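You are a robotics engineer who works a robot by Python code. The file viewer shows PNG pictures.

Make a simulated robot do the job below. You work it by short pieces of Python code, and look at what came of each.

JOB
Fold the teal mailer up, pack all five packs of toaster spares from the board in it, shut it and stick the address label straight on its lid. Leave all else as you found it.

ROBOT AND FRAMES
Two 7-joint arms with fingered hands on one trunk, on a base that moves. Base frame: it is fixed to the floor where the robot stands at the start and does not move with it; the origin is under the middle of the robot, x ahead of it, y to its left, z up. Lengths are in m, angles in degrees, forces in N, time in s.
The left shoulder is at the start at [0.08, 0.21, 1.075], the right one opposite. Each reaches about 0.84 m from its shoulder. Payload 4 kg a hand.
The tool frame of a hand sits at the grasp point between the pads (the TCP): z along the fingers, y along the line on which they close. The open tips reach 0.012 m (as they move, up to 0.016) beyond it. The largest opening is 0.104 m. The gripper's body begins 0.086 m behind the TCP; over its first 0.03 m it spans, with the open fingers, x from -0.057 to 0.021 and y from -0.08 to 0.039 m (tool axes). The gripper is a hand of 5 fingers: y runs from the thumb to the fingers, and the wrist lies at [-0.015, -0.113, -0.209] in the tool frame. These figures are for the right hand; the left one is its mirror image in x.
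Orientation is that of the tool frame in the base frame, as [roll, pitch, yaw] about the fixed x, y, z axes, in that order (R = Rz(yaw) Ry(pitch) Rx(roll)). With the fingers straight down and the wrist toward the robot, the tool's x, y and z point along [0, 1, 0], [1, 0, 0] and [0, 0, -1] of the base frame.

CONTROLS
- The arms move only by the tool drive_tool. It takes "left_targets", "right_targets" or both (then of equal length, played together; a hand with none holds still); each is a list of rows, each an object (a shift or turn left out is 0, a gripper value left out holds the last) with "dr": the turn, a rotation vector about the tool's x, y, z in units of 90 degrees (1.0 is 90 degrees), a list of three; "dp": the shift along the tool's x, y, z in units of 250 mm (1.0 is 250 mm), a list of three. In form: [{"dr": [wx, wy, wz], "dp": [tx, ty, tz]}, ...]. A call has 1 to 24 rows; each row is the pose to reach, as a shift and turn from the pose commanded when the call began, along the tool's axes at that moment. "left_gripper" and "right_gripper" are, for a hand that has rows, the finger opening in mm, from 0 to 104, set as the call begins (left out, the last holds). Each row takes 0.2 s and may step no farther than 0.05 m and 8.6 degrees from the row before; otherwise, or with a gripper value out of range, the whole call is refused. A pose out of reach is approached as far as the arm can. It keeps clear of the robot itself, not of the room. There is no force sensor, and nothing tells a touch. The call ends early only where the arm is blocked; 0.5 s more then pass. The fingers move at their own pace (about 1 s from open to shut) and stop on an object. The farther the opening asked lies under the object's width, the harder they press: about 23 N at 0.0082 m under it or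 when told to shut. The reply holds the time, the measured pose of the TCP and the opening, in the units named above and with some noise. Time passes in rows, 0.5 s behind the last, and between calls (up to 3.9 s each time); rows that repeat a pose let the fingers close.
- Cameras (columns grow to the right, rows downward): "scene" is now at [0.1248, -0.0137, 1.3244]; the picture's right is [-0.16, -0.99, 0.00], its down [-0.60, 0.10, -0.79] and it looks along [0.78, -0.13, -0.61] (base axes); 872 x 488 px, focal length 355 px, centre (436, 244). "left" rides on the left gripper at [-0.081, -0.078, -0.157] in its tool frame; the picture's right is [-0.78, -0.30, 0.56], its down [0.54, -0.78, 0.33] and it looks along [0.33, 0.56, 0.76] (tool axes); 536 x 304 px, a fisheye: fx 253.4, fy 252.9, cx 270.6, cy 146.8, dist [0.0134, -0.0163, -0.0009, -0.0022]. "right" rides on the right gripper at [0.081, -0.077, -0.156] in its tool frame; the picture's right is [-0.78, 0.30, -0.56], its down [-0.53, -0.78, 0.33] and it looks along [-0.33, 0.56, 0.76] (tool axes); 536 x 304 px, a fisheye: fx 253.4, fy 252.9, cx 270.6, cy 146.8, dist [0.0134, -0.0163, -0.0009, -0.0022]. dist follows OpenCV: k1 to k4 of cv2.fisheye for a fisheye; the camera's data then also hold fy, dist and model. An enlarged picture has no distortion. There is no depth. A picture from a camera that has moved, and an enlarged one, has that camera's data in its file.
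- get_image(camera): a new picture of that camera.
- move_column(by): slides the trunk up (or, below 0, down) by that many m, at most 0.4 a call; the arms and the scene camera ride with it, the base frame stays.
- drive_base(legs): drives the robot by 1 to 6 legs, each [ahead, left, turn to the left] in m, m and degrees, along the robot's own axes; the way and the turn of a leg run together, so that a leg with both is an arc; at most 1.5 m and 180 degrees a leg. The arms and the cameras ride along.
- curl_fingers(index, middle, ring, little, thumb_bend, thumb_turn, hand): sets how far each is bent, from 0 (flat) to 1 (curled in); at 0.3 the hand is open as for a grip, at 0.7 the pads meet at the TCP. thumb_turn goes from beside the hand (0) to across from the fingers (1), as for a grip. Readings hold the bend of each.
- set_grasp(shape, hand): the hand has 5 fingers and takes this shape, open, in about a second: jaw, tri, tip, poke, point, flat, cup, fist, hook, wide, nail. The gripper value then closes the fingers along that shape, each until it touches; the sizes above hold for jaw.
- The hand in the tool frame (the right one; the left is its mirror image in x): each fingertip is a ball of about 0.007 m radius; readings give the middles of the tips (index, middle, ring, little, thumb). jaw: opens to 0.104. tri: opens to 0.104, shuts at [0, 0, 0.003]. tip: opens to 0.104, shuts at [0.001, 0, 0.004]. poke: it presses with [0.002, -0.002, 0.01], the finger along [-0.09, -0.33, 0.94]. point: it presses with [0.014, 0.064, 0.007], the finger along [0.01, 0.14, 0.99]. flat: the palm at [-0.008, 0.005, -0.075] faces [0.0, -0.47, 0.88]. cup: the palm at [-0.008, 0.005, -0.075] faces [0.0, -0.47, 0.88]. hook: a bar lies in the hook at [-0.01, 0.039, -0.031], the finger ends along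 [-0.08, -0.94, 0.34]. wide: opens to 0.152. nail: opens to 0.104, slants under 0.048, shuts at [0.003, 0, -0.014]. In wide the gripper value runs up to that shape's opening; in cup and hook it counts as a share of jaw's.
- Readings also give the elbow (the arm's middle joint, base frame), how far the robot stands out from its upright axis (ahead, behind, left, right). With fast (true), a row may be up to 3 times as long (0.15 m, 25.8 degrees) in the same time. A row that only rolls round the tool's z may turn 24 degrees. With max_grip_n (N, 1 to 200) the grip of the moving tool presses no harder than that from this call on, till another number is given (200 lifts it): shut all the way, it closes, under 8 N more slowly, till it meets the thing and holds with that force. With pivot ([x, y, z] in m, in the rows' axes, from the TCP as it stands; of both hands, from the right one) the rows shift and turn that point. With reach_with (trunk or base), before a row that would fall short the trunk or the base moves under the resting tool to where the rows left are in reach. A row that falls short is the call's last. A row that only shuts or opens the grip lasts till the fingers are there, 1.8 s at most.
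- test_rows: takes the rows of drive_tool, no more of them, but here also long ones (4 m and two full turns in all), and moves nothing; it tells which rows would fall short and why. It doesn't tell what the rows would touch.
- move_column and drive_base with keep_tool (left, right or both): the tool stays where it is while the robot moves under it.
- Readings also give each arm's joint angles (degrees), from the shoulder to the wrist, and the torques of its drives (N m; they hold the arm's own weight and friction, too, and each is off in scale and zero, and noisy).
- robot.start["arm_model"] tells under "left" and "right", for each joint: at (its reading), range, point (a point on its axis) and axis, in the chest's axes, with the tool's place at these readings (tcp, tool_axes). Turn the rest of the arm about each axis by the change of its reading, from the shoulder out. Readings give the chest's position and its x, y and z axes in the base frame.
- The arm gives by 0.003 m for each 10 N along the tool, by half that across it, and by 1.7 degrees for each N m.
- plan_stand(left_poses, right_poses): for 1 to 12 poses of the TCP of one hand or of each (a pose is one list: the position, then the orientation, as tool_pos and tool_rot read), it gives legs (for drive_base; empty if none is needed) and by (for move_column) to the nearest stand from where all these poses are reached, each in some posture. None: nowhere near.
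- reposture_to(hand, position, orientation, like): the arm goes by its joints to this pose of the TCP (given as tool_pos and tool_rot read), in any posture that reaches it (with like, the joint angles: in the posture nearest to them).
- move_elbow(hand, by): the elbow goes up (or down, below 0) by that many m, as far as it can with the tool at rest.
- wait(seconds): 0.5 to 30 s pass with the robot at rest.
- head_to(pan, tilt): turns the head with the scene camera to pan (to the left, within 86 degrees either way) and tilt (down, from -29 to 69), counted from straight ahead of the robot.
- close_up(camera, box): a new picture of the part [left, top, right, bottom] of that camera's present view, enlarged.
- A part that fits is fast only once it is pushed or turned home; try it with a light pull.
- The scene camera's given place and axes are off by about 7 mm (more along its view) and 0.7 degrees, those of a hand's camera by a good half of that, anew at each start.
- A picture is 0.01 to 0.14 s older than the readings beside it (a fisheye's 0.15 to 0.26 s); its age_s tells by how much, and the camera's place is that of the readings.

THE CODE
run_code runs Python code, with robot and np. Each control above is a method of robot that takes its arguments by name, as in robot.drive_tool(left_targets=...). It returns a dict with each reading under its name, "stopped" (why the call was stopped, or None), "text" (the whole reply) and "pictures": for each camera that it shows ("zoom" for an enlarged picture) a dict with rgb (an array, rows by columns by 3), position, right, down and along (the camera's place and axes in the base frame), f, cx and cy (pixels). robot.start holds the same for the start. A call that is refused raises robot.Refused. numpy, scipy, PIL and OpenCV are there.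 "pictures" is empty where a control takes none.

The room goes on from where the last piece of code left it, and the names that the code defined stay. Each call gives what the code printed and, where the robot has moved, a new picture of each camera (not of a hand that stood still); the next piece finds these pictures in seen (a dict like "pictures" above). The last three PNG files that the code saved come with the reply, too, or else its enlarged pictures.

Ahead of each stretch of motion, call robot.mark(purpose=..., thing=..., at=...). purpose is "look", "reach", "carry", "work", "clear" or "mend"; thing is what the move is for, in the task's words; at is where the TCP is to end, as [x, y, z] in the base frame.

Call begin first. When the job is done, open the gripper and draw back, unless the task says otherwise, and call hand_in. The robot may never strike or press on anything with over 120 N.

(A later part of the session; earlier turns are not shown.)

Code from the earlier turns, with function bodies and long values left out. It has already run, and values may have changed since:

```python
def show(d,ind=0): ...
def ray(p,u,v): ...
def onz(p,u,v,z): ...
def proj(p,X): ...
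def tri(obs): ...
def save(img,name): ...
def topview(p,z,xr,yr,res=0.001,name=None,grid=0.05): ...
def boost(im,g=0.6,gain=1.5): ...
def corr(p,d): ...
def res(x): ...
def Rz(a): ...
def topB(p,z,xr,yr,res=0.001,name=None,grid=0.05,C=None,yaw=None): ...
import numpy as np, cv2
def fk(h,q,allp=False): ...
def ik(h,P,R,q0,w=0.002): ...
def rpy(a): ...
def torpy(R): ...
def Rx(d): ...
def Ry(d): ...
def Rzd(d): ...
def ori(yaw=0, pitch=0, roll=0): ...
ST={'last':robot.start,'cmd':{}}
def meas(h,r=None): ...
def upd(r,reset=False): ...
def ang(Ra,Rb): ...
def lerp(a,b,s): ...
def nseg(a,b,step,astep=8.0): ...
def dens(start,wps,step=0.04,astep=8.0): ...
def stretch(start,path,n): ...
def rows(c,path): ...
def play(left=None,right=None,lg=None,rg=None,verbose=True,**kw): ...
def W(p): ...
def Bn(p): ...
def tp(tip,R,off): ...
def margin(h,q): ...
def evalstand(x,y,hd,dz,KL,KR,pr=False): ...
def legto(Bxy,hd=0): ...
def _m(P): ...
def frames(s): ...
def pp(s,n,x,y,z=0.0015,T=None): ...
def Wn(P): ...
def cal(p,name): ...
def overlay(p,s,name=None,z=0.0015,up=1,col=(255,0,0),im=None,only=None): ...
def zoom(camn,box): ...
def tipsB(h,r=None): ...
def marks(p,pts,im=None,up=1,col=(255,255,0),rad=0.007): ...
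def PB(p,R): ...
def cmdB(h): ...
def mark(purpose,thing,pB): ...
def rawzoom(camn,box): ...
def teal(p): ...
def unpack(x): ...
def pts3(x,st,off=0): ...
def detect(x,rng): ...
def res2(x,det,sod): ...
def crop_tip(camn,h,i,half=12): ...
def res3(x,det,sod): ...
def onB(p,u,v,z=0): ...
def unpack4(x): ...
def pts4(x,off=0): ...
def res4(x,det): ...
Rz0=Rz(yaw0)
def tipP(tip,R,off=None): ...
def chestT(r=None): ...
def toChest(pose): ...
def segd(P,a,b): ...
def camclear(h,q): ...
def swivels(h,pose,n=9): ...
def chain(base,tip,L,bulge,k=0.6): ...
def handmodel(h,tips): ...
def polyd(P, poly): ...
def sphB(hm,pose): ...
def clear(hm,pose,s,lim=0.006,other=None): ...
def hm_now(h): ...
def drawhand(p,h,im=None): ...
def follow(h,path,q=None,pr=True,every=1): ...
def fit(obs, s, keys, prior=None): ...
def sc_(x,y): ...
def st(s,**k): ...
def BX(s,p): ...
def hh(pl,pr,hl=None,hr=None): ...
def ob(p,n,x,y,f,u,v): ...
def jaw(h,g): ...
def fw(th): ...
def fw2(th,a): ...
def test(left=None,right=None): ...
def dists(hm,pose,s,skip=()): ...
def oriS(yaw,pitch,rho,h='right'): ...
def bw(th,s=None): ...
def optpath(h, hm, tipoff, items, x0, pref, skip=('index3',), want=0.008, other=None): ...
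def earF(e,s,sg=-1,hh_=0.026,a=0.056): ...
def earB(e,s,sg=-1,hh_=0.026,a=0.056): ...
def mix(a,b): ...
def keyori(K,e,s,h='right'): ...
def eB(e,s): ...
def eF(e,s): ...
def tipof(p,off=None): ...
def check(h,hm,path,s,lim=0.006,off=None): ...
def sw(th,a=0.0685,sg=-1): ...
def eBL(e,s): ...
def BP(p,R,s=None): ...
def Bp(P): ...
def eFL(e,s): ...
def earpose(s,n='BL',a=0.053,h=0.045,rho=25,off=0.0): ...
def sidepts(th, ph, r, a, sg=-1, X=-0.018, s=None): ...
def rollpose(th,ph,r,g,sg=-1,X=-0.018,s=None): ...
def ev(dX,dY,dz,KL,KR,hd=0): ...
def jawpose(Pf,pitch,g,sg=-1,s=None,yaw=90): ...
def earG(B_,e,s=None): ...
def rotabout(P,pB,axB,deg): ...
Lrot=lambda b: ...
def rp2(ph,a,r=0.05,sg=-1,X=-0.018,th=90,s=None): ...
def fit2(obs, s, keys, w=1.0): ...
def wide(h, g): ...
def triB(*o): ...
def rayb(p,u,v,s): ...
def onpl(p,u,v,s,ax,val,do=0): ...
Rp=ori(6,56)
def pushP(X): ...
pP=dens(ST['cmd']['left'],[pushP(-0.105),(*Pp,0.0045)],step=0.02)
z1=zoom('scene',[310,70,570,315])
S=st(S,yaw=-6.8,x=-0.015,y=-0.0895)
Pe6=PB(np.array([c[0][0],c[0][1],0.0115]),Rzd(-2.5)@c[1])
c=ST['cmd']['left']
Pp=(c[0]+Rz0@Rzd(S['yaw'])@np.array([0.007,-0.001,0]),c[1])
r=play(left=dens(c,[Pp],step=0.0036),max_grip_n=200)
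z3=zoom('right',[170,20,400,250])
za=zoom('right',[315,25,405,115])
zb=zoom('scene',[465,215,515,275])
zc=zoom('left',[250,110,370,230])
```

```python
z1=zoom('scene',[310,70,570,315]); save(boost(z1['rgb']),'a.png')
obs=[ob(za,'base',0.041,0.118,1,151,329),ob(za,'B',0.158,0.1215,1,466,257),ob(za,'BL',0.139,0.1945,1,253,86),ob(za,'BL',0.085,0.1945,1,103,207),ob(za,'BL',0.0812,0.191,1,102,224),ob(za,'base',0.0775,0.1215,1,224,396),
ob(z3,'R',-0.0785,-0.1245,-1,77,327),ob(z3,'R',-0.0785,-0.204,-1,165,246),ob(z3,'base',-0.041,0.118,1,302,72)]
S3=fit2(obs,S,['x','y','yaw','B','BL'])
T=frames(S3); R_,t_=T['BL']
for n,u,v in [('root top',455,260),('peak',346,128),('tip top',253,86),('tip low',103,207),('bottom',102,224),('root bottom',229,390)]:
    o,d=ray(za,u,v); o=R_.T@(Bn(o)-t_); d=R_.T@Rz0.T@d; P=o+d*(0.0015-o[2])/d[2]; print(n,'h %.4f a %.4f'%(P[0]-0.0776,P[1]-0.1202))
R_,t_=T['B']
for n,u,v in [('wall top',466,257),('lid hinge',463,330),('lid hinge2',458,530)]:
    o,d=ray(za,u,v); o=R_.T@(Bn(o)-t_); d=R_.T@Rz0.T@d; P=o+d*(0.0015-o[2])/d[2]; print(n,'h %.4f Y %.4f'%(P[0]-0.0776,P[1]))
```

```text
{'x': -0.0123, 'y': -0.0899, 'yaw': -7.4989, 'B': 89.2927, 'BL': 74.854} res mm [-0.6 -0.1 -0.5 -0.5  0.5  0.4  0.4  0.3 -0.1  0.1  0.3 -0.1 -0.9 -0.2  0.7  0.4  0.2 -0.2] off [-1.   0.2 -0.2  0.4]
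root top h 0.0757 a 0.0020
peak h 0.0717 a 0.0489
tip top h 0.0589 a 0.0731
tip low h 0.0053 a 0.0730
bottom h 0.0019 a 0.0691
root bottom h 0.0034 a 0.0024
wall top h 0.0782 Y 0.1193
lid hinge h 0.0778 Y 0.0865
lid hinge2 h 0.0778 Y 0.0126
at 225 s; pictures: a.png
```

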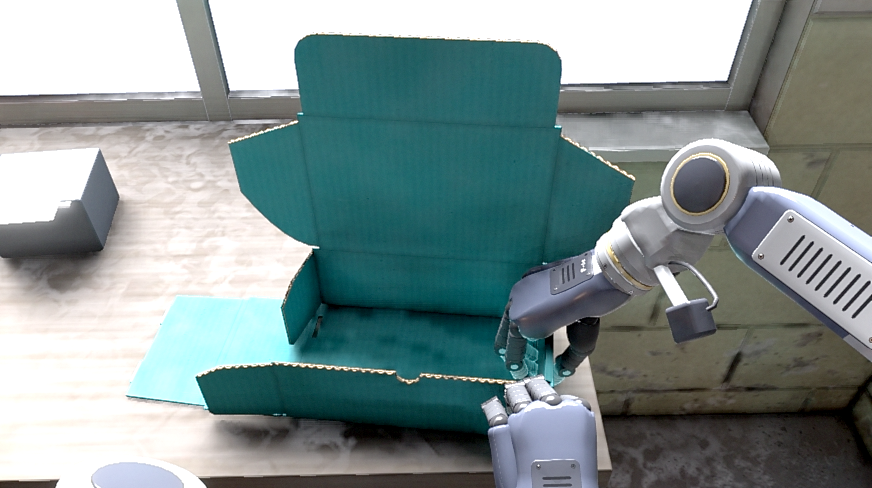

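```python
S=st(S3,F=90)
mark('work','tabs of the right side of the mailer',cmdB('right')[0])
r=play(right=[ST['cmd']['right']]*2,rg=26,max_grip_n=200,tol=0.014)
print(np.round(r['right_fingertips'],4),r['right_joint torques'])
za=zoom('right',[200,80,290,170]); save(boost(za['rgb'],0.6,1.4),'c.png')
z3=zoom('right',[170,20,400,250]); save(boost(z3['rgb'],0.5,1.8),'b.png')
zb=zoom('scene',[460,215,520,280]); save(boost(zb['rgb'],0.5,1.6),'a.png')
```

```text
right err mm (bench axes) [-0.1 -0.8  4.3] deg 0.5 gap 0.0302 q [35.6, 71.2, -79.9, 69.1, 98.2, -71.6, -57.7]
[[ 0.0053  0.0243  0.0037]
 [-0.0106  0.0229  0.0044]
 [-0.0278  0.0213 -0.0002]
 [-0.0431  0.0235 -0.0119]
 [-0.0006 -0.0212  0.0033]] [-0.75, 11.46, 2.89, 1.42, 0.2, 0.11, 0.11]
at 227 s; pictures: scene, right, c.png, b.png, a.png
```

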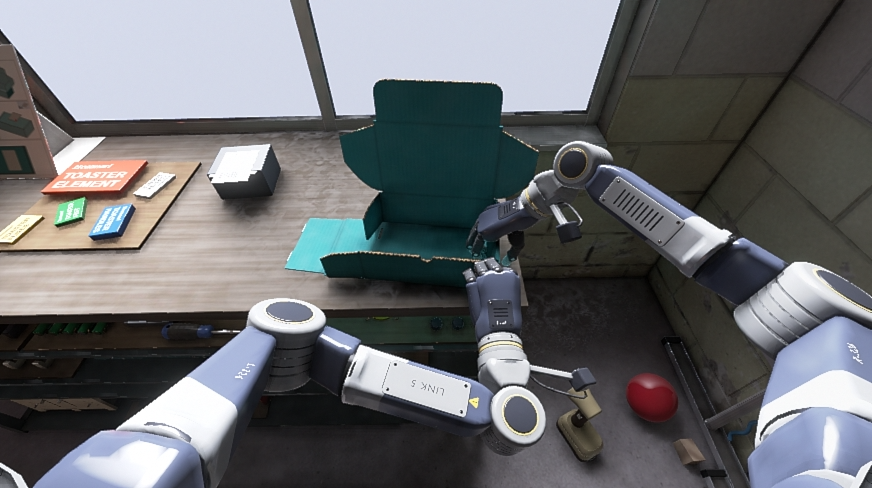

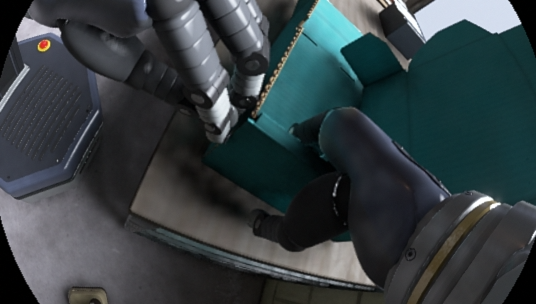

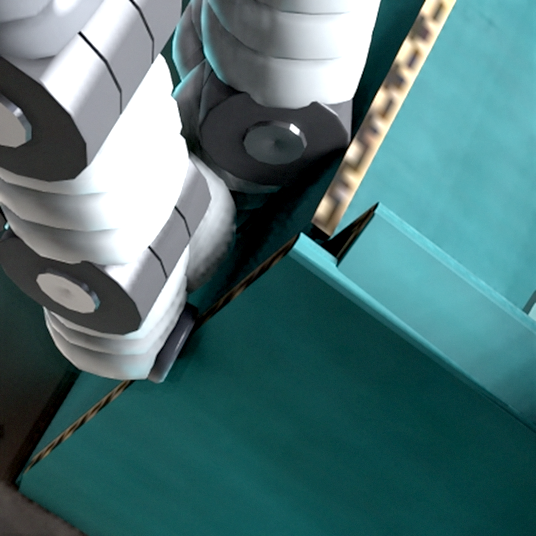

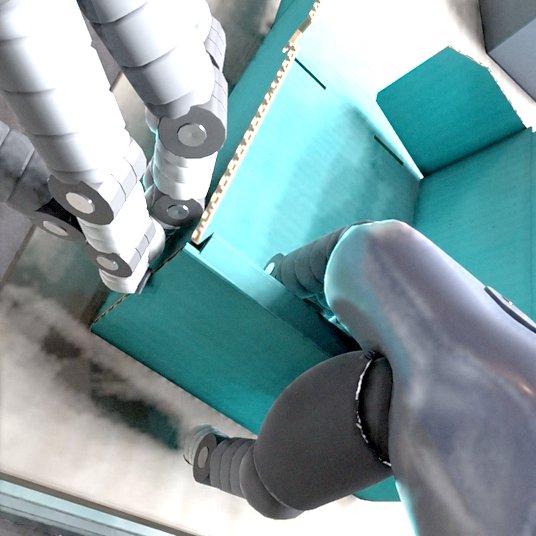

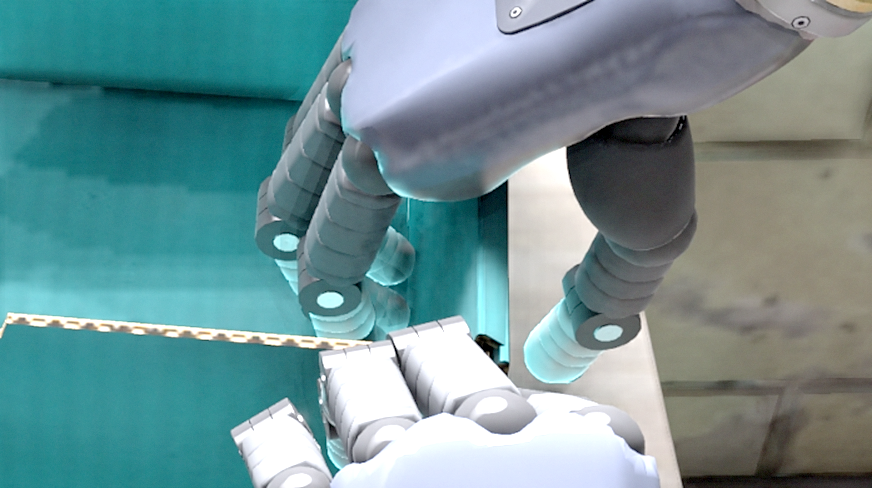

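```python
z1=zoom('scene',[310,70,570,315]); save(boost(z1['rgb']),'a.png')
za=zoom('right',[315,25,405,115]); save(boost(za['rgb'],0.6,1.3),'b.png')
```

```text
at 227 s; pictures: a.png, b.png
```

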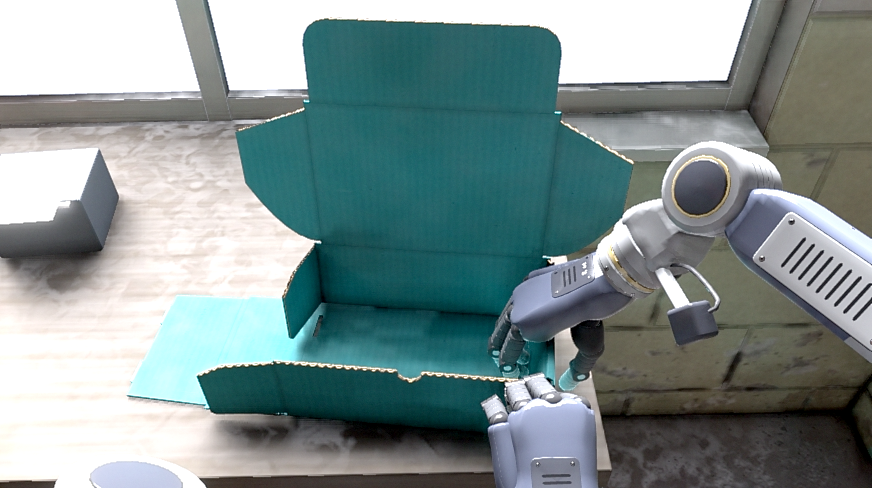

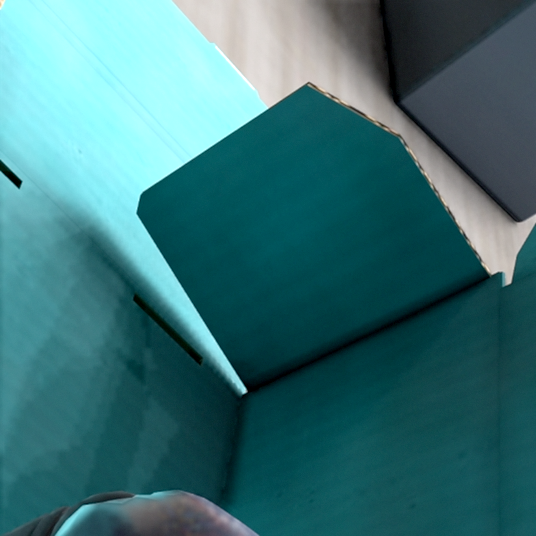

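```python
obs=[ob(za,'base',0.041,0.118,1,168,329),ob(za,'B',0.158,0.1215,1,502,273),ob(za,'BL',0.139,0.1945,1,306,85),ob(za,'BL',0.085,0.1945,1,140,194),ob(za,'BL',0.0812,0.191,1,136,212),ob(za,'base',0.0775,0.1215,1,242,395),
ob(z3,'R',-0.0785,-0.1245,-1,90,330),ob(z3,'R',-0.0785,-0.204,-1,186,247),
ob(z1,'lid',0.308,0.113,1,303,100),ob(z1,'lid',0.308,-0.113,1,562,114),ob(z1,'base',0.041,0.118,1,319,326),ob(z1,'F',-0.1555,0.1215,0,273,364),ob(z1,'L2',0.0712,0.2865,1,178,296),ob(z1,'lid',0.158,-0.113,1,543,257),ob(z1,'lid',0.158,0.113,1,321,241)]
S3=fit2(obs,st(S,B=82),['x','y','yaw','B','BL','F','R','lid'])
for b in (S3['B'],84,86): print(b,0.0015+0.0717*np.sin(np.radians(b))+0.0489*np.cos(np.radians(b)))
```

```text
{'x': -0.0139, 'y': -0.0927, 'yaw': -7.2813, 'B': 83.6764, 'BL': 74.8682, 'F': 89.722, 'R': 90.2401, 'lid': 0.5435} res mm [-0.5 -0.2 -0.4 -0.3  0.7 -0.1  0.1  0.4 -0.1  0.   0.1  0.  -0.7 -0.2  0.4  0.2  1.3  1.5 -1.  -0.7 -0.9 -0.8  0.3  0.1 -0.8 -1.1 -0.3 -0.4  1.4  1.7] off [ 0.9  0.3  2.9  0.1  0.9 -2.2]
83.67642908718962 0.07814976052246181
84 0.07791866175169346
86 0.07643643396971712
at 227 s; pictures: none, as the robot has not moved
```

```python
S=st(S3,R1=73,R2=107,FR=90,BR=90)
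c=cmdB('right'); print('right in box',Rzd(-S['yaw'])@(c[0]-[S['x'],S['y'],0]))
Pe7=PB(*BP([-0.010,-0.1195,0.0125],ori(90,-1)))
print(np.round(Bn(Pe7[0])-c[0],4),ang(Pe7[1],ST['cmd']['right'][1]),clear(jaw('right',12),Pe7,S,0.02))
Rq=ori(0,42); offm=np.array([0.011,0.007+0.052*50/104,0.004]); h50=jaw('left',50)
def ridgeP(z,X=-0.062): return PB(*BP(np.array([X,-0.1175,z])-Rq@offm,Rq))
for z in (0.10,0.091,0.085): print(z,np.round(Bn(ridgeP(z)[0]),3),clear(h50,ridgeP(z),S,0.01,other=(jaw('right',12),Pe7)))
c=ST['cmd']['left']; q1=(c[0]+Rz0@np.array([-0.022,0.002,0.006]),c[1]); q2=ridgeP(0.103,-0.085)
pP=dens(c,[q1,q2,ridgeP(0.099)],step=0.025); check('left',h50,pP,S,0.006,off=False); _=follow('left',pP); test(left=pP+[ridgeP(0.075)])
```

```text
right in box [-0.0166 -0.1218  0.0115]
[0.0068 0.0014 0.001 ] 1.8434261948203858 base:middle3:-2 FR:thumb3:3 BR:ring3:6 R:thumb3:0 R1:palm:-1 R2:palm:-1 bench:middle3:1
0.1 [-0.118 -0.209  0.082] R1:middle3:9 R2:middle3:9
0.091 [-0.118 -0.209  0.073] FR:middle3:8 R:middle3:3 R1:middle3:-0 R2:middle3:-0
0.085 [-0.118 -0.209  0.067] F:middle3:9 FR:middle3:2 R:middle3:-2 R1:middle3:-6 R2:middle3:-6
left 0 [-0.136 -0.197  0.064] F:index3:5 R:index3:3 R1:index3:6
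left 4 [-0.118 -0.209  0.081] HAND middle2-palm:17
0 [ -5.  37. -92.  91. -56. -98.  90.] e0 cam0.116 elbow [-0.32  0.11  0.07]
1 [ -4.  31. -83.  96. -57. -90.  81.] e0 cam0.116 elbow [-0.35  0.12  0.05]
2 [ -6.  27. -75. 100. -54. -85.  73.] e0 cam0.116 elbow [-0.37  0.11  0.04]
3 [ -8.  26. -68. 103. -49. -83.  66.] e0 cam0.116 elbow [-0.38  0.11  0.04]
4 [ -9.  27. -63. 100. -48. -78.  66.] e0 cam0.116 elbow [-0.38  0.11  0.04]
every row is in reach
left fingertips at the last pose, as now bent (base frame): [[0.7, -0.245, 0.814], [0.695, -0.227, 0.815], [0.689, -0.214, 0.819], [0.676, -0.202, 0.828], [0.698, -0.237, 0.819]]
at 227 s; pictures: scene
```

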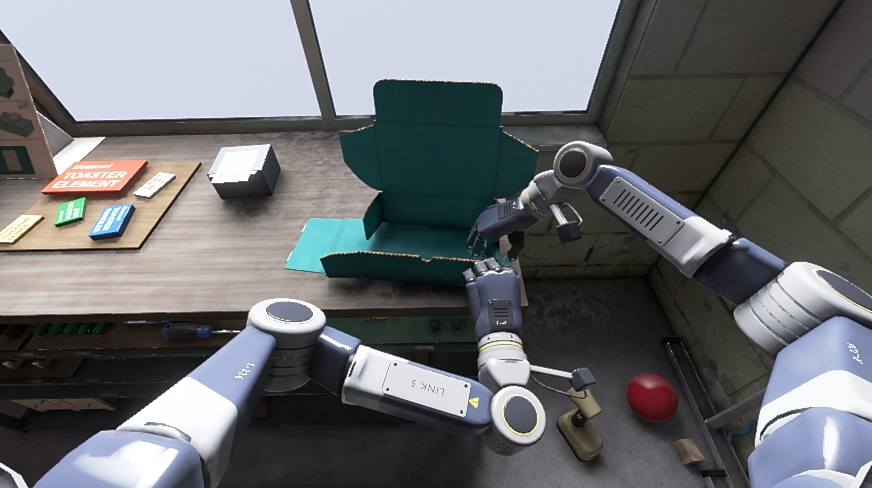

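```python
Pe7=PB(*BP([-0.011,-0.1195,0.0155],ori(90,-1)))
mark('work','tabs of the right side of the mailer',Bp(Pe7)[0])
r=play(right=[Pe7],rg=14,max_grip_n=14,tol=0.014)
r=play(right=[Pe7],rg=0,tol=0.014)
print(np.round(r['right_fingertips'],4))
mark('reach','ridge of the right side of the mailer',Bp(ridgeP(0.099))[0])
r=play(left=pP,lg=50,max_grip_n=200)
print(np.round(r['left_fingertips'],4)); print([np.round(Rzd(-S['yaw'])@(t-[S['x'],S['y'],0]),4) for t in tipsB('left')])
za=zoom('right',[190,70,300,180]); save(boost(za['rgb'],0.6,1.4),'c.png')
zb=zoom('scene',[460,215,520,280]); save(boost(zb['rgb'],0.5,1.6),'a.png')
zc=zoom('left',[220,100,350,230]); save(boost(zc['rgb'],0.45,2.0),'b.png')
```

```text
right err mm (bench axes) [ 1.6 -0.8  0.6] deg 0.1 gap 0.0253 q [35.2, 71.1, -79.4, 68.3, 98.0, -70.9, -56.6]
right err mm (bench axes) [ 1.5 -1.   0.9] deg 0.2 gap 0.0189 q [35.4, 71.1, -79.4, 68.5, 97.9, -70.8, -56.5]
[[ 0.0065  0.0132  0.0021]
 [-0.0112  0.0156  0.002 ]
 [-0.0272  0.0179 -0.0009]
 [-0.0429  0.0148 -0.0123]
 [ 0.0011 -0.0074 -0.0001]]
left err mm (bench axes) [-0.5 -2.4  0.5] deg 0.4 gap 0.0488 q [-1.6, 49.4, -89.8, 99.9, -29.5, -93.6, 84.0]
[[-0.007   0.0316  0.004 ]
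 [ 0.011   0.0316  0.0044]
 [ 0.0286  0.0323 -0.0004]
 [ 0.042   0.0349 -0.0116]
 [ 0.0001 -0.0329  0.0028]]
[array([-0.0624, -0.1378,  0.0991]), array([-0.0622, -0.1198,  0.0988]), array([-0.065 , -0.1023,  0.1029]), array([-0.0706, -0.0889,  0.113 ]), array([-0.1113, -0.1309,  0.057 ])]
at 230 s; pictures: scene, right, left, c.png, a.png, b.png
```

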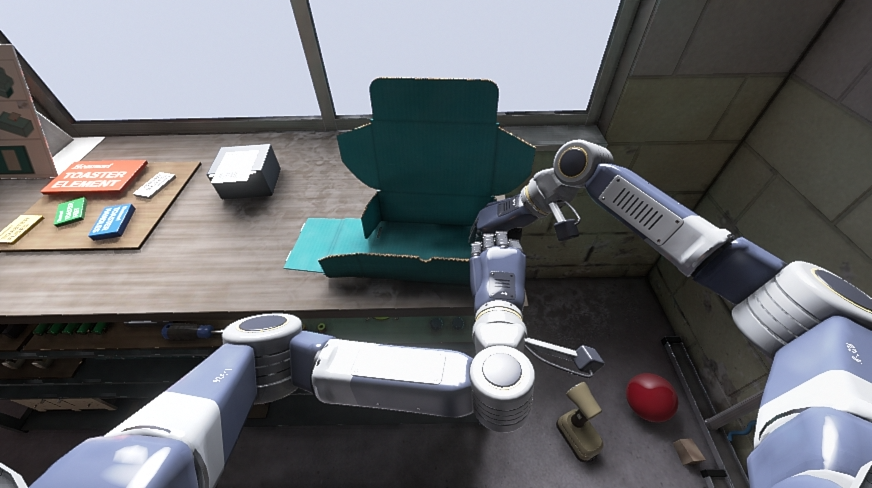

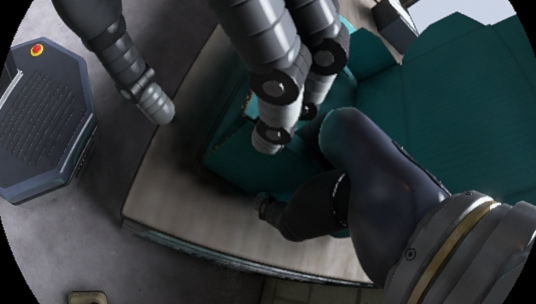

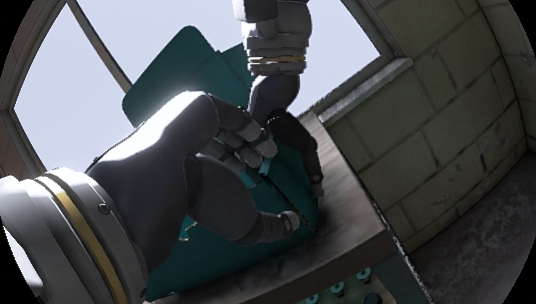

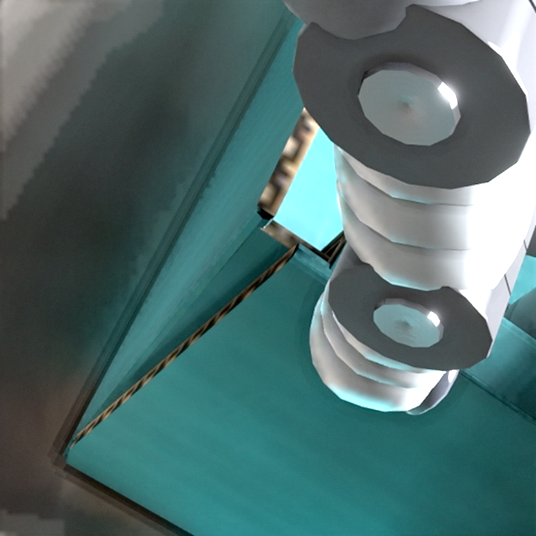

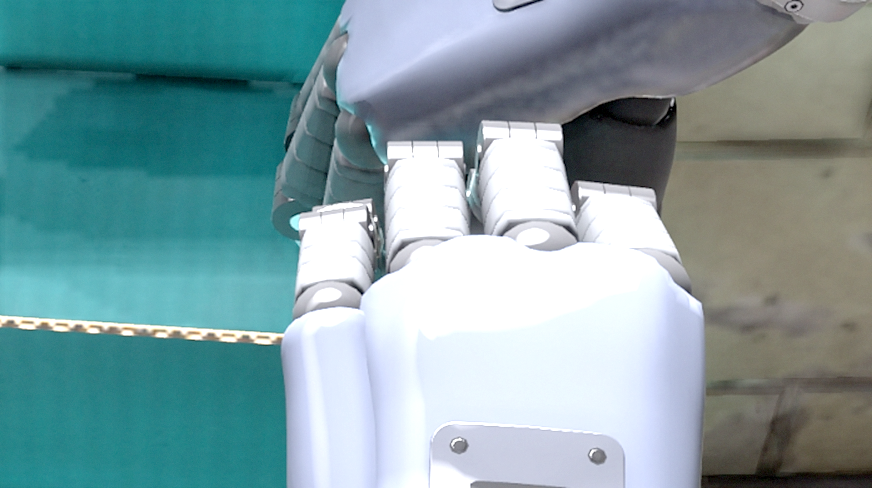

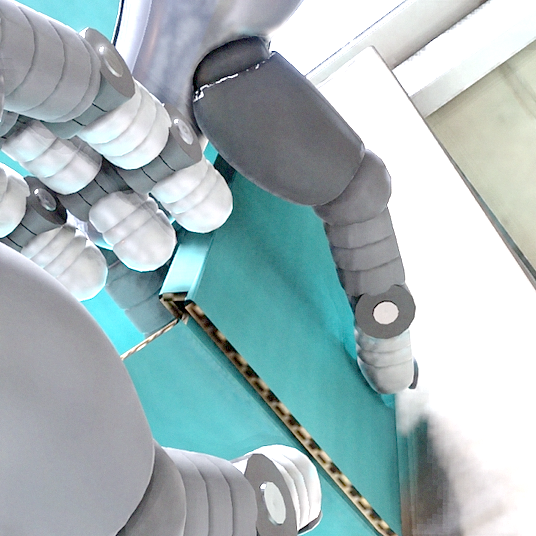

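```python
print(np.round(r['right_fingertips'],4),r['right_finger_gap'])
toBox=lambda P,s=None: Rzd(-(s or S)['yaw'])@(np.array(P)-[(s or S)['x'],(s or S)['y'],0])
print('side top outer corner',[np.round(toBox(triB((zc,193,303),(za,294,256))[0]),4)],triB((zc,193,303),(za,294,256))[1])
print('side bottom corner',np.round(toBox(onB(za,66,461,0.0015)),4))
print('ridge inner top',np.round(toBox(onB(zc,161,295,0.0835)),4),'middle tip',np.round(toBox(onB(zc,143,238,0.0988)),4))
print([np.round(toBox(t),4) for t in tipsB('right')])
```

```text
[[ 0.0065  0.0132  0.0021]
 [-0.0102  0.0133  0.0024]
 [-0.0267  0.0168 -0.0005]
 [-0.0434  0.0138 -0.0113]
 [ 0.0009 -0.0069  0.0003]] 0.0145
side top outer corner [array([-0.069 , -0.12  ,  0.0829])] [0.9, 0.9]
side bottom corner [-0.0674 -0.1195  0.0015]
ridge inner top [-0.0533 -0.1081  0.0835] middle tip [-0.0589 -0.1167  0.0988]
[array([-0.0162, -0.1069,  0.0142]), array([ 0.0005, -0.1068,  0.0139]), array([ 0.017 , -0.1032,  0.0168]), array([ 0.0337, -0.1061,  0.0276]), array([-0.0106, -0.127 ,  0.0163])]
at 230 s; pictures: none, as the robot has not moved
```

```python
sh=Rzd(S['yaw'])@np.array([0.007,0.0035,0]); S=st(S,x=S['x']+sh[0],y=S['y']+sh[1],F=87.5)
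Pe8=(Pe7[0]+Rz0@np.array([0,0.002,0]),Pe7[1])
r=play(right=[Pe8,Pe8],rg=0,max_grip_n=200,tol=0.014)
print(np.round(r['right_fingertips'],4))
mark('work','ridge of the right side of the mailer',Bp(ridgeP(0.079,-0.063))[0])
pP=dens(ST['cmd']['left'],[ridgeP(0.095,-0.063),(*ridgeP(0.079,-0.063),0.006)],step=0.02)
r=play(left=pP,tol=0.02)
print(np.round(r['left_fingertips'],4),r['left_joint torques']); print([np.round(toBox(t),4) for t in tipsB('left')]); print(np.round(r['right_fingertips'],4),r['right_finger_gap'])
za=zoom('right',[190,70,300,180]); save(boost(za['rgb'],0.6,1.4),'c.png')
zc=zoom('left',[235,125,300,190]); save(boost(zc['rgb'],0.45,2.0),'b.png')
```

```text
right err mm (bench axes) [ 0.3 -0.5  1.1] deg 0.1 gap 0.0115 q [35.1, 71.1, -79.4, 68.5, 97.8, -70.8, -56.3]
[[ 0.0053  0.0118  0.0033]
 [-0.0109  0.0129  0.0016]
 [-0.0268  0.0153 -0.0012]
 [-0.0432  0.013  -0.0119]
 [-0.0005 -0.0056  0.0011]]
left err mm (bench axes) [ 0.1 -1.9  6.5] deg 1.2 gap 0.0521 q [0.0, 47.9, -91.9, 97.9, -32.3, -91.0, 86.2]
[[-0.007   0.0316  0.004 ]
 [ 0.0108  0.0373  0.0032]
 [ 0.0286  0.0323 -0.0004]
 [ 0.042   0.0349 -0.0116]
 [ 0.0001 -0.0329  0.0028]] [2.32, 4.47, 1.53, 0.96, 1.38, -0.25, 0.21]
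[array([-0.0633, -0.1373,  0.0857]), array([-0.0598, -0.1195,  0.0902]), array([-0.0659, -0.1017,  0.0894]), array([-0.0717, -0.0883,  0.0994]), array([-0.1112, -0.1303,  0.0425])]
[[ 0.006   0.0118  0.0046]
 [-0.0112  0.0121  0.0033]
 [-0.0269  0.0124 -0.0003]
 [-0.0428  0.0126 -0.0118]
 [ 0.0003 -0.0078  0.0022]] 0.0095
at 232 s; pictures: scene, right, left, c.png, b.png
```

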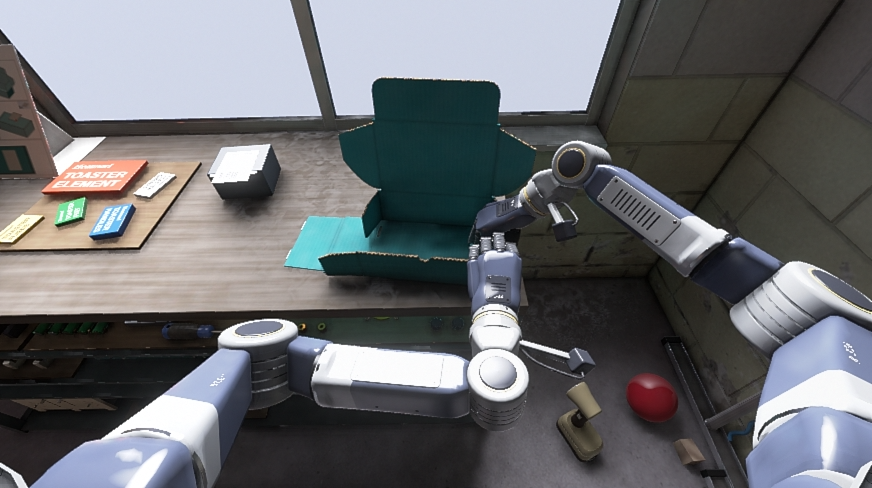

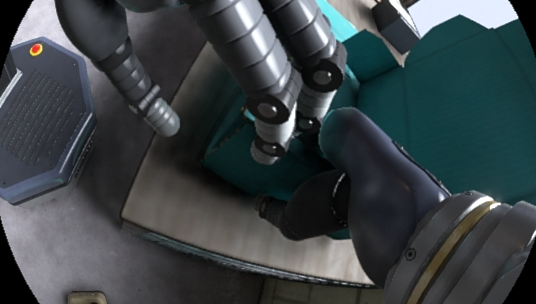

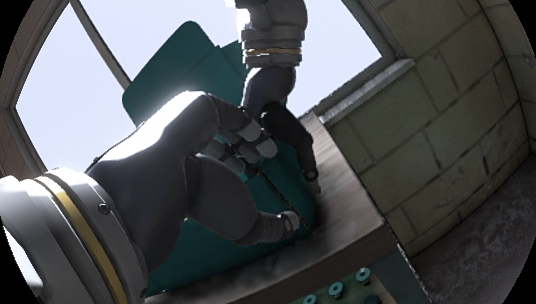

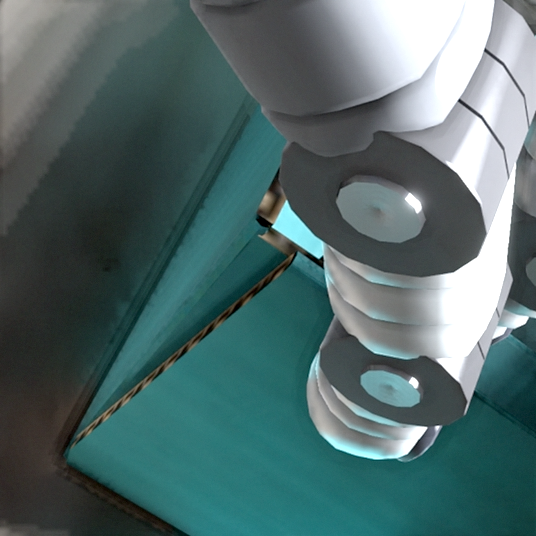

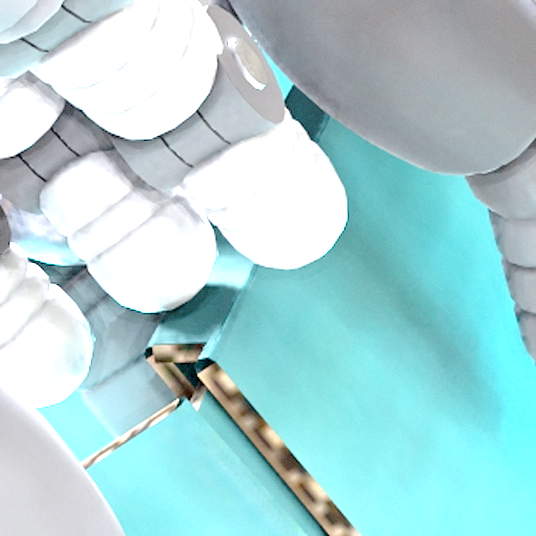

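```python
def endface(p,pts,X=-0.0737):
    P=[onpl(p,u,v,S,0,X) for u,v in pts]; return np.array(P)
zc=zoom('left',[248,158,272,182]); save(boost(zc['rgb'],0.5,1.6),'b.png'); print(zc['f'],rayb(zc,268,268,S))
```

```text
1999.5 (array([-0.263 , -0.2114,  0.1251]), array([ 0.8791,  0.4242, -0.2174]))
at 232 s; pictures: b.png
```

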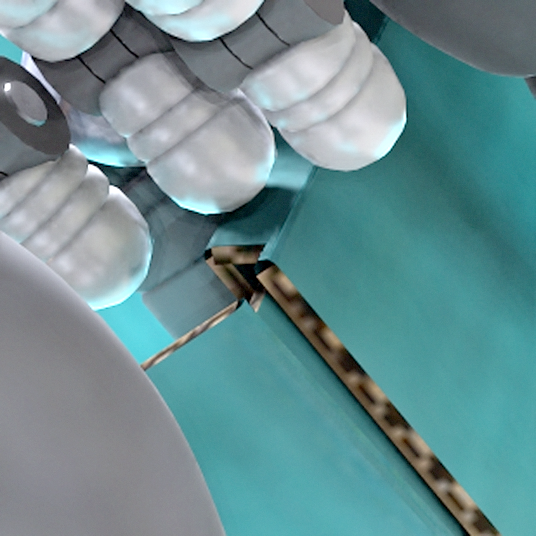

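```python
P=endface(zc,[(265,246),(212,248),(204,256),(240,300)]); print(P.round(4))
d=P[1]-P[0]; print('R1',np.degrees(np.arctan2(d[1],d[2])),'len',np.linalg.norm(d))
d=P[3]-P[2]; print('inner dir',np.degrees(np.arctan2(d[1],d[2])))
Q=endface(zc,[(274,264),(257,277),(502,535)],-0.0776); print(Q.round(4)); d=Q[0]-Q[2]; print('side',np.degrees(np.arctan2(d[1],d[2])))
print(endface(zc,[(245,299),(145,370)],-0.082).round(4))
```

```text
[[-0.0737 -0.1214  0.0805]
 [-0.0737 -0.1164  0.0836]
 [-0.0737 -0.1151  0.0834]
 [-0.0737 -0.115   0.0771]]
R1 58.505275952806876 len 0.005870121634560175
inner dir 179.70025817601984
[[-0.0776 -0.1228  0.0793]
 [-0.0776 -0.1203  0.0791]
 [-0.0776 -0.1233  0.0402]]
side 0.8199883312144428
[[-0.082  -0.1198  0.079 ]
 [-0.082  -0.1054  0.0785]]
at 232 s; pictures: none, as the robot has not moved
```

```python
c=ST['cmd']['left']; Pp=(c[0]+Rz0@np.array([0,0.0015,-0.008]),c[1])
r=play(left=dens(c,[Pp],step=0.0042),tol=0.025)
print(np.round(r['left_fingertips'],4),r['left_joint torques']); print([np.round(toBox(t),4) for t in tipsB('left')]); print(np.round(r['right_fingertips'],4),r['right_finger_gap'])
za=zoom('right',[190,70,300,180]); save(boost(za['rgb'],0.6,1.4),'c.png')
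zc=zoom('left',[248,150,272,174]); save(boost(zc['rgb'],0.5,1.6),'b.png')
```

```text
left err mm (bench axes) [-1.1 -1.9 13.2] deg 2.5 gap 0.0529 q [0.4, 47.9, -93.6, 97.6, -33.7, -91.0, 87.7]
[[-0.007   0.0316  0.004 ]
 [ 0.0107  0.0371  0.0039]
 [ 0.0286  0.0323 -0.0004]
 [ 0.042   0.0349 -0.0116]
 [ 0.0001 -0.0329  0.0028]] [3.42, 1.18, -0.06, -2.06, 4.15, -0.65, 0.17]
[array([-0.0652, -0.136 ,  0.085 ]), array([-0.0613, -0.1183,  0.0889]), array([-0.0678, -0.1004,  0.0886]), array([-0.0738, -0.087 ,  0.0984]), array([-0.112 , -0.1289,  0.0407])]
[[ 0.006   0.0118  0.0046]
 [-0.0112  0.0121  0.0033]
 [-0.0269  0.0124 -0.0003]
 [-0.0424  0.0136 -0.0125]
 [ 0.0003 -0.0078  0.0022]] 0.009
at 233 s; pictures: scene, c.png, b.png
```

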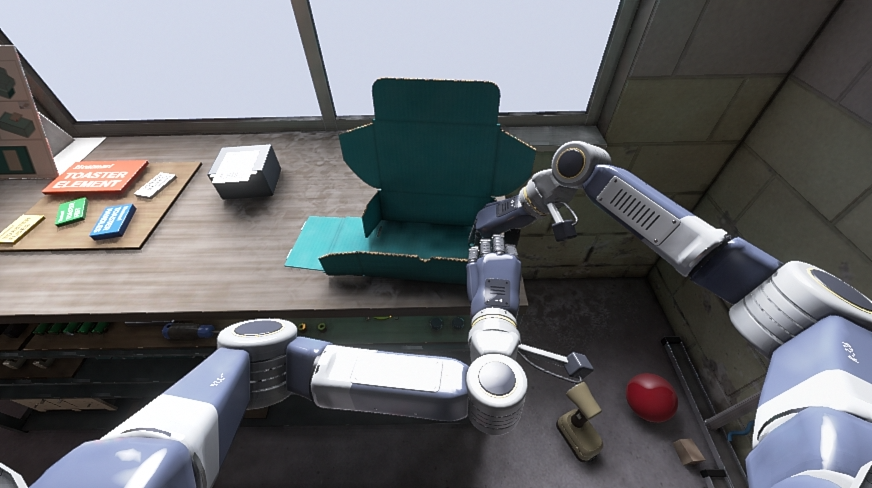

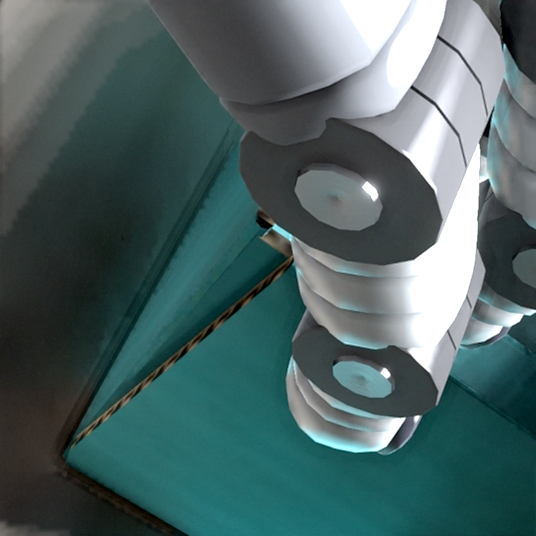

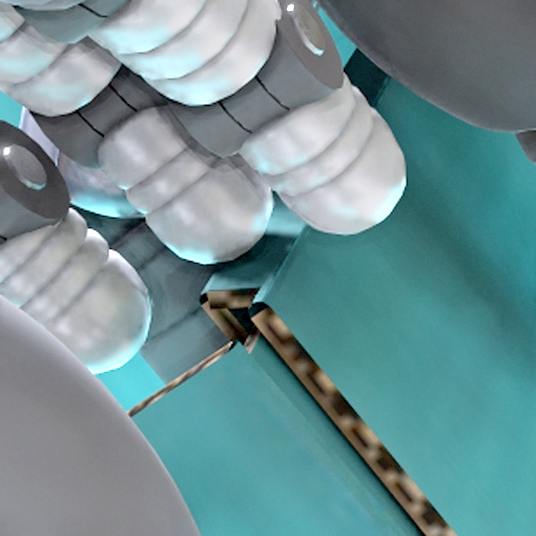

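```python
c=ST['cmd']['left']; Pp=(c[0]+Rz0@np.array([0,0,0.010]),c[1])
r=play(left=[Pp],tol=0.025)
zb=zoom('scene',[362,222,402,250]); im=boost(zb['rgb'],0.6,1.3); save(im,'a.png'); print(zb['f'])
za=zoom('right',[325,55,375,105]); save(boost(za['rgb'],0.5,1.6),'b.png')
```

```text
left err mm (bench axes) [ 0.5 -1.6  9.2] deg 1.6 gap 0.0496 q [0.5, 48.6, -92.4, 98.4, -32.2, -90.9, 86.2]
5678.7
at 234 s; pictures: scene, left, a.png, b.png
```

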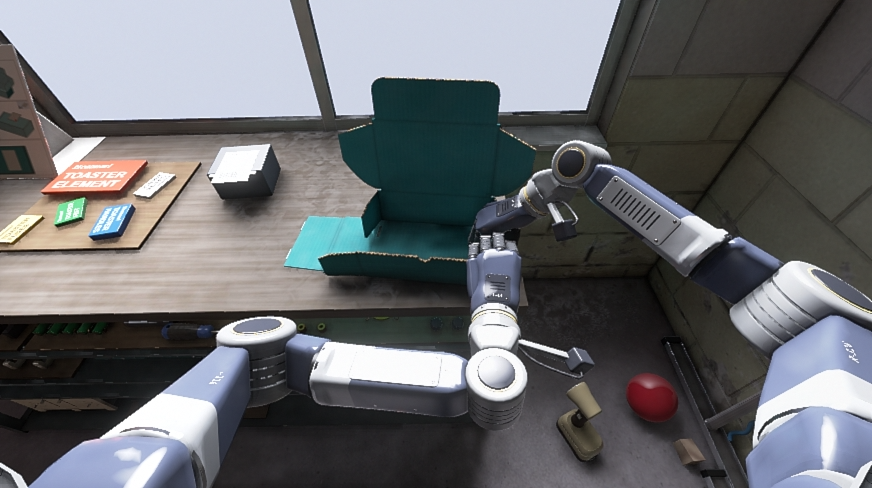

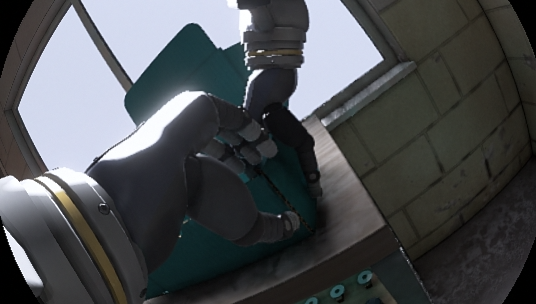

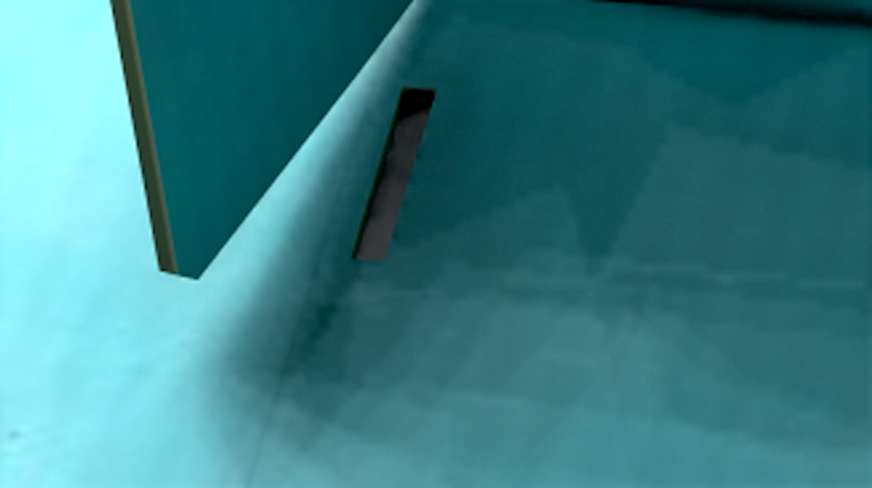

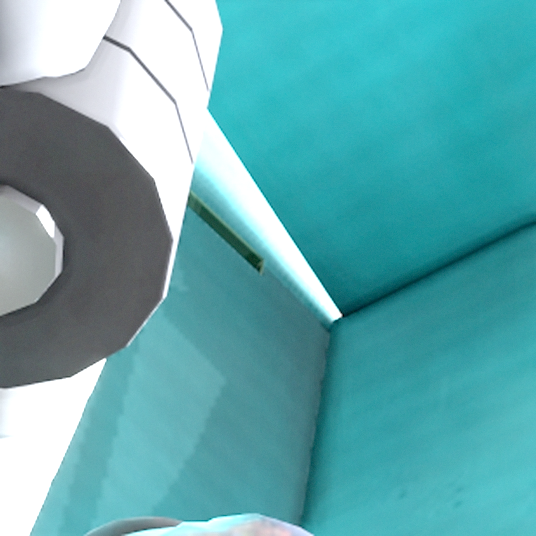

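```python
c=ST['cmd']['left']; Pp=(c[0]+Rz0@np.array([0,0,-0.003]),c[1])
r=play(left=[Pp],tol=0.025); print([np.round(toBox(t),4) for t in tipsB('left')][1],r['left_joint torques'])
r=play(right=[ST['cmd']['right']]*2,rg=0,max_grip_n=4,tol=0.014)
print([np.round(toBox(t),4) for t in tipsB('left')][1],r['left_joint torques']); print(np.round(r['right_fingertips'],4),r['right_finger_gap'])
za=zoom('right',[190,70,300,180]); save(boost(za['rgb'],0.6,1.4),'c.png')
zc=zoom('left',[248,150,272,174]); save(boost(zc['rgb'],0.5,1.6),'b.png')
```

```text
left err mm (bench axes) [ 0.6 -1.9 11.7] deg 1.8 gap 0.05 q [0.7, 48.4, -92.6, 98.3, -32.5, -90.5, 86.4]
[-0.0627 -0.1181  0.0913] [2.56, 0.45, -0.53, 0.03, 3.47, -1.11, 0.15]
right err mm (bench axes) [-0.2  0.5  0.9] deg 0.1 gap 0.0097 q [34.9, 71.0, -79.4, 68.3, 97.8, -70.7, -56.5]
[-0.0606 -0.119   0.0901] [1.83, 0.32, -0.68, 1.33, 3.43, -0.71, 0.12]
[[ 0.006   0.0118  0.0046]
 [-0.0106  0.0134  0.003 ]
 [-0.0262  0.0127 -0.001 ]
 [-0.0417  0.0121 -0.012 ]
 [ 0.     -0.0091  0.0024]] 0.0097
at 235 s; pictures: scene, c.png, b.png
```

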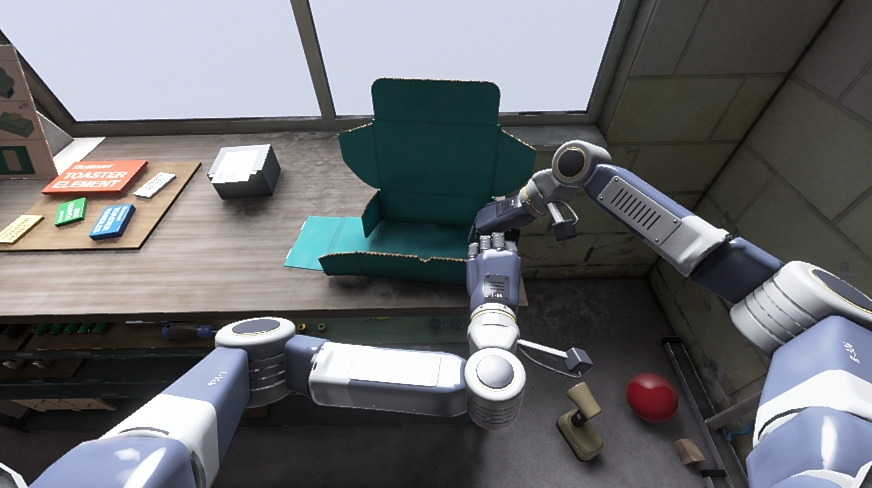

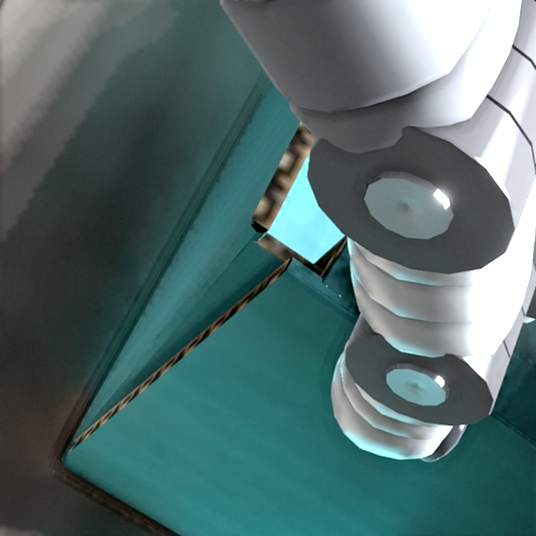

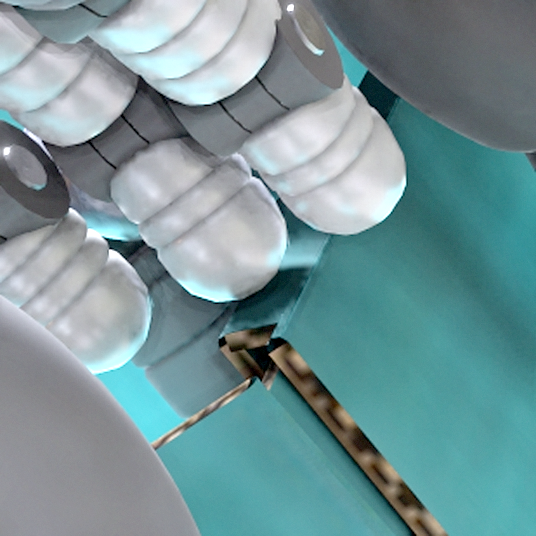

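```python
zc=zoom('left',[248,150,272,174]); save(boost(zc['rgb'],0.5,1.6),'b.png')
P=endface(zc,[(277,324),(225,334)]); d=P[1]-P[0]; print(P.round(4),'R1',np.degrees(np.arctan2(d[1],d[2])))
Q=endface(zc,[(286,342),(270,354),(445,535)],-0.0776); print(Q.round(4))
```

```text
[[-0.0737 -0.1208  0.0816]
 [-0.0737 -0.1154  0.0838]] R1 67.59171369257909
[[-0.0776 -0.1221  0.0804]
 [-0.0776 -0.1199  0.0802]
 [-0.0776 -0.1223  0.0532]]
at 235 s; pictures: b.png
```

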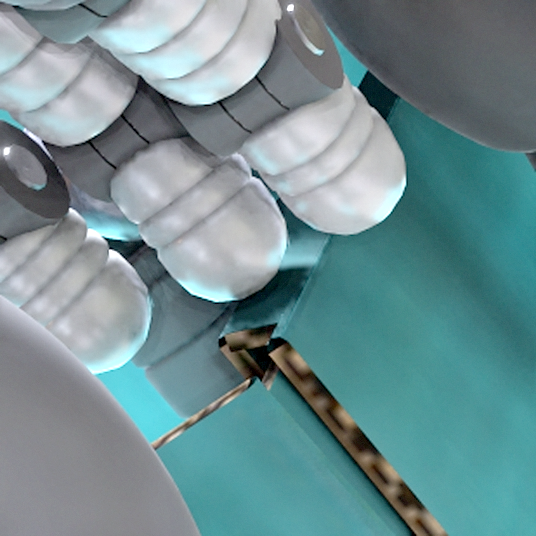

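```python
z1=zoom('scene',[300,70,560,315]); save(boost(z1['rgb']),'a.png')
zb=zoom('scene',[335,180,425,262]); save(boost(zb['rgb']),'b.png')
za=zoom('right',[315,15,415,115]); save(boost(za['rgb'],0.6,1.3),'c.png')
```

```text
at 235 s; pictures: a.png, b.png, c.png
```

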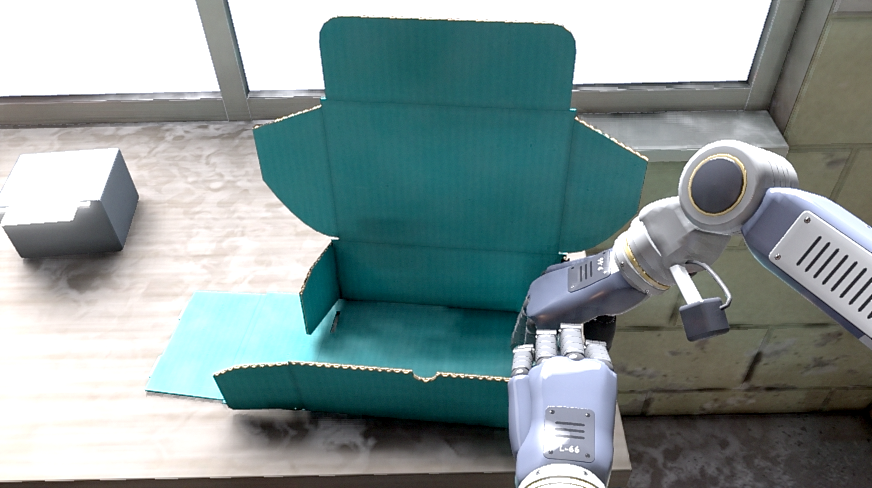

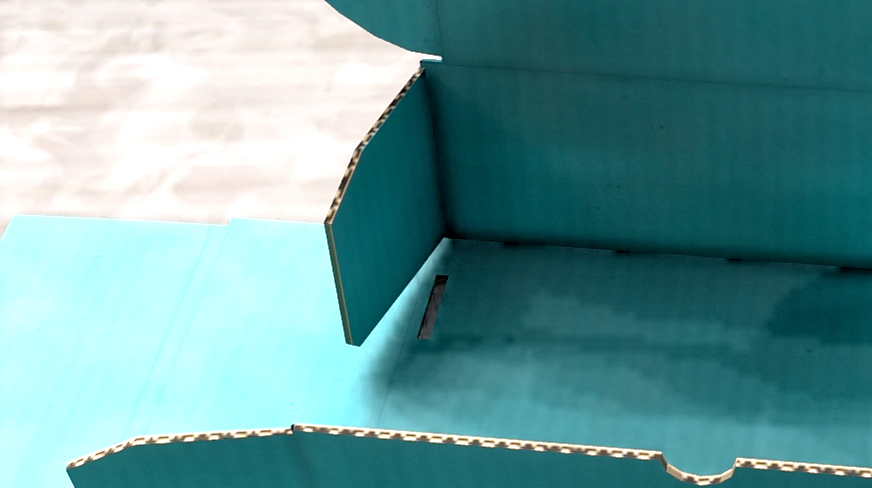

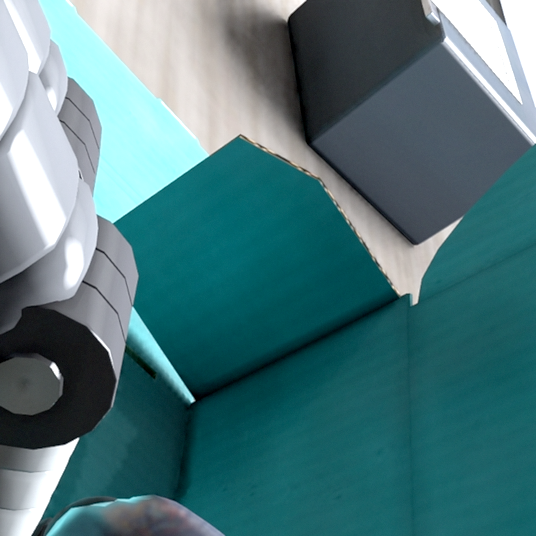

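```python
obs=[ob(zb,'base',0.041,0.118,1,433,307),ob(zb,'B',0.158,0.1215,1,421,64),ob(zb,'BL',0.1375,0.1945,0,328,223),ob(zb,'BL',0.0838,0.1945,0,349,344),ob(zb,'BL',0.151,0.171,0,358,149),ob(zb,'F',-0.1555,0.1215,0,294,428),ob(zb,'L2',0.0712,0.2865,1,14,215),
ob(za,'B',0.158,0.1215,1,410,295),ob(za,'BL',0.1375,0.1945,1,239,137),ob(za,'BL',0.151,0.171,1,318,179),ob(za,'base',0.0775,0.1215,1,189,405),
ob(z1,'lid',0.308,0.113,1,320,98),ob(z1,'lid',0.308,-0.113,1,577,110),ob(z1,'lid',0.158,-0.113,1,559,253),ob(z1,'lid',0.158,0.113,1,338,238)]
S3=fit2(obs,S,['x','y','yaw','B','BL','F','lid'],w=2)
print('tri peak',triB((zb,358,149),(za,320,177)),'model',pp(S3,'BL',0.0776+0.0717,0.1202+0.0489,0))
print('tri tip',triB((zb,328,223),(za,240,135)),'model',pp(S3,'BL',0.0776+0.0589,0.1202+0.0731,0))
```

```text
{'x': -0.0072, 'y': -0.0896, 'yaw': -7.5971, 'B': 83.1189, 'BL': 76.4563, 'F': 87.6203, 'lid': 1.4989} res mm [-0.2  0.3  0.4 -1.6 -0.2 -0.2  0.   0.5 -0.5  0.5 -0.3 -0.1  0.7  0.7 -0.2  0.1 -0.1  0.8 -0.5 -0.   0.2 -0.8  1.1  0.3 -1.5  0.3 -1.1 -0.3  1.6  0.3] off [-0.1 -0.3  1.5 -0.1 -0.3 -1.7]
tri peak (array([0.0493, 0.0351, 0.0797]), [0.7, 0.7]) model [0.0488 0.0357 0.0784]
tri tip (array([0.0252, 0.0438, 0.0693]), [0.7, 0.7]) model [0.0249 0.0446 0.0685]
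at 235 s; pictures: none, as the robot has not moved
```

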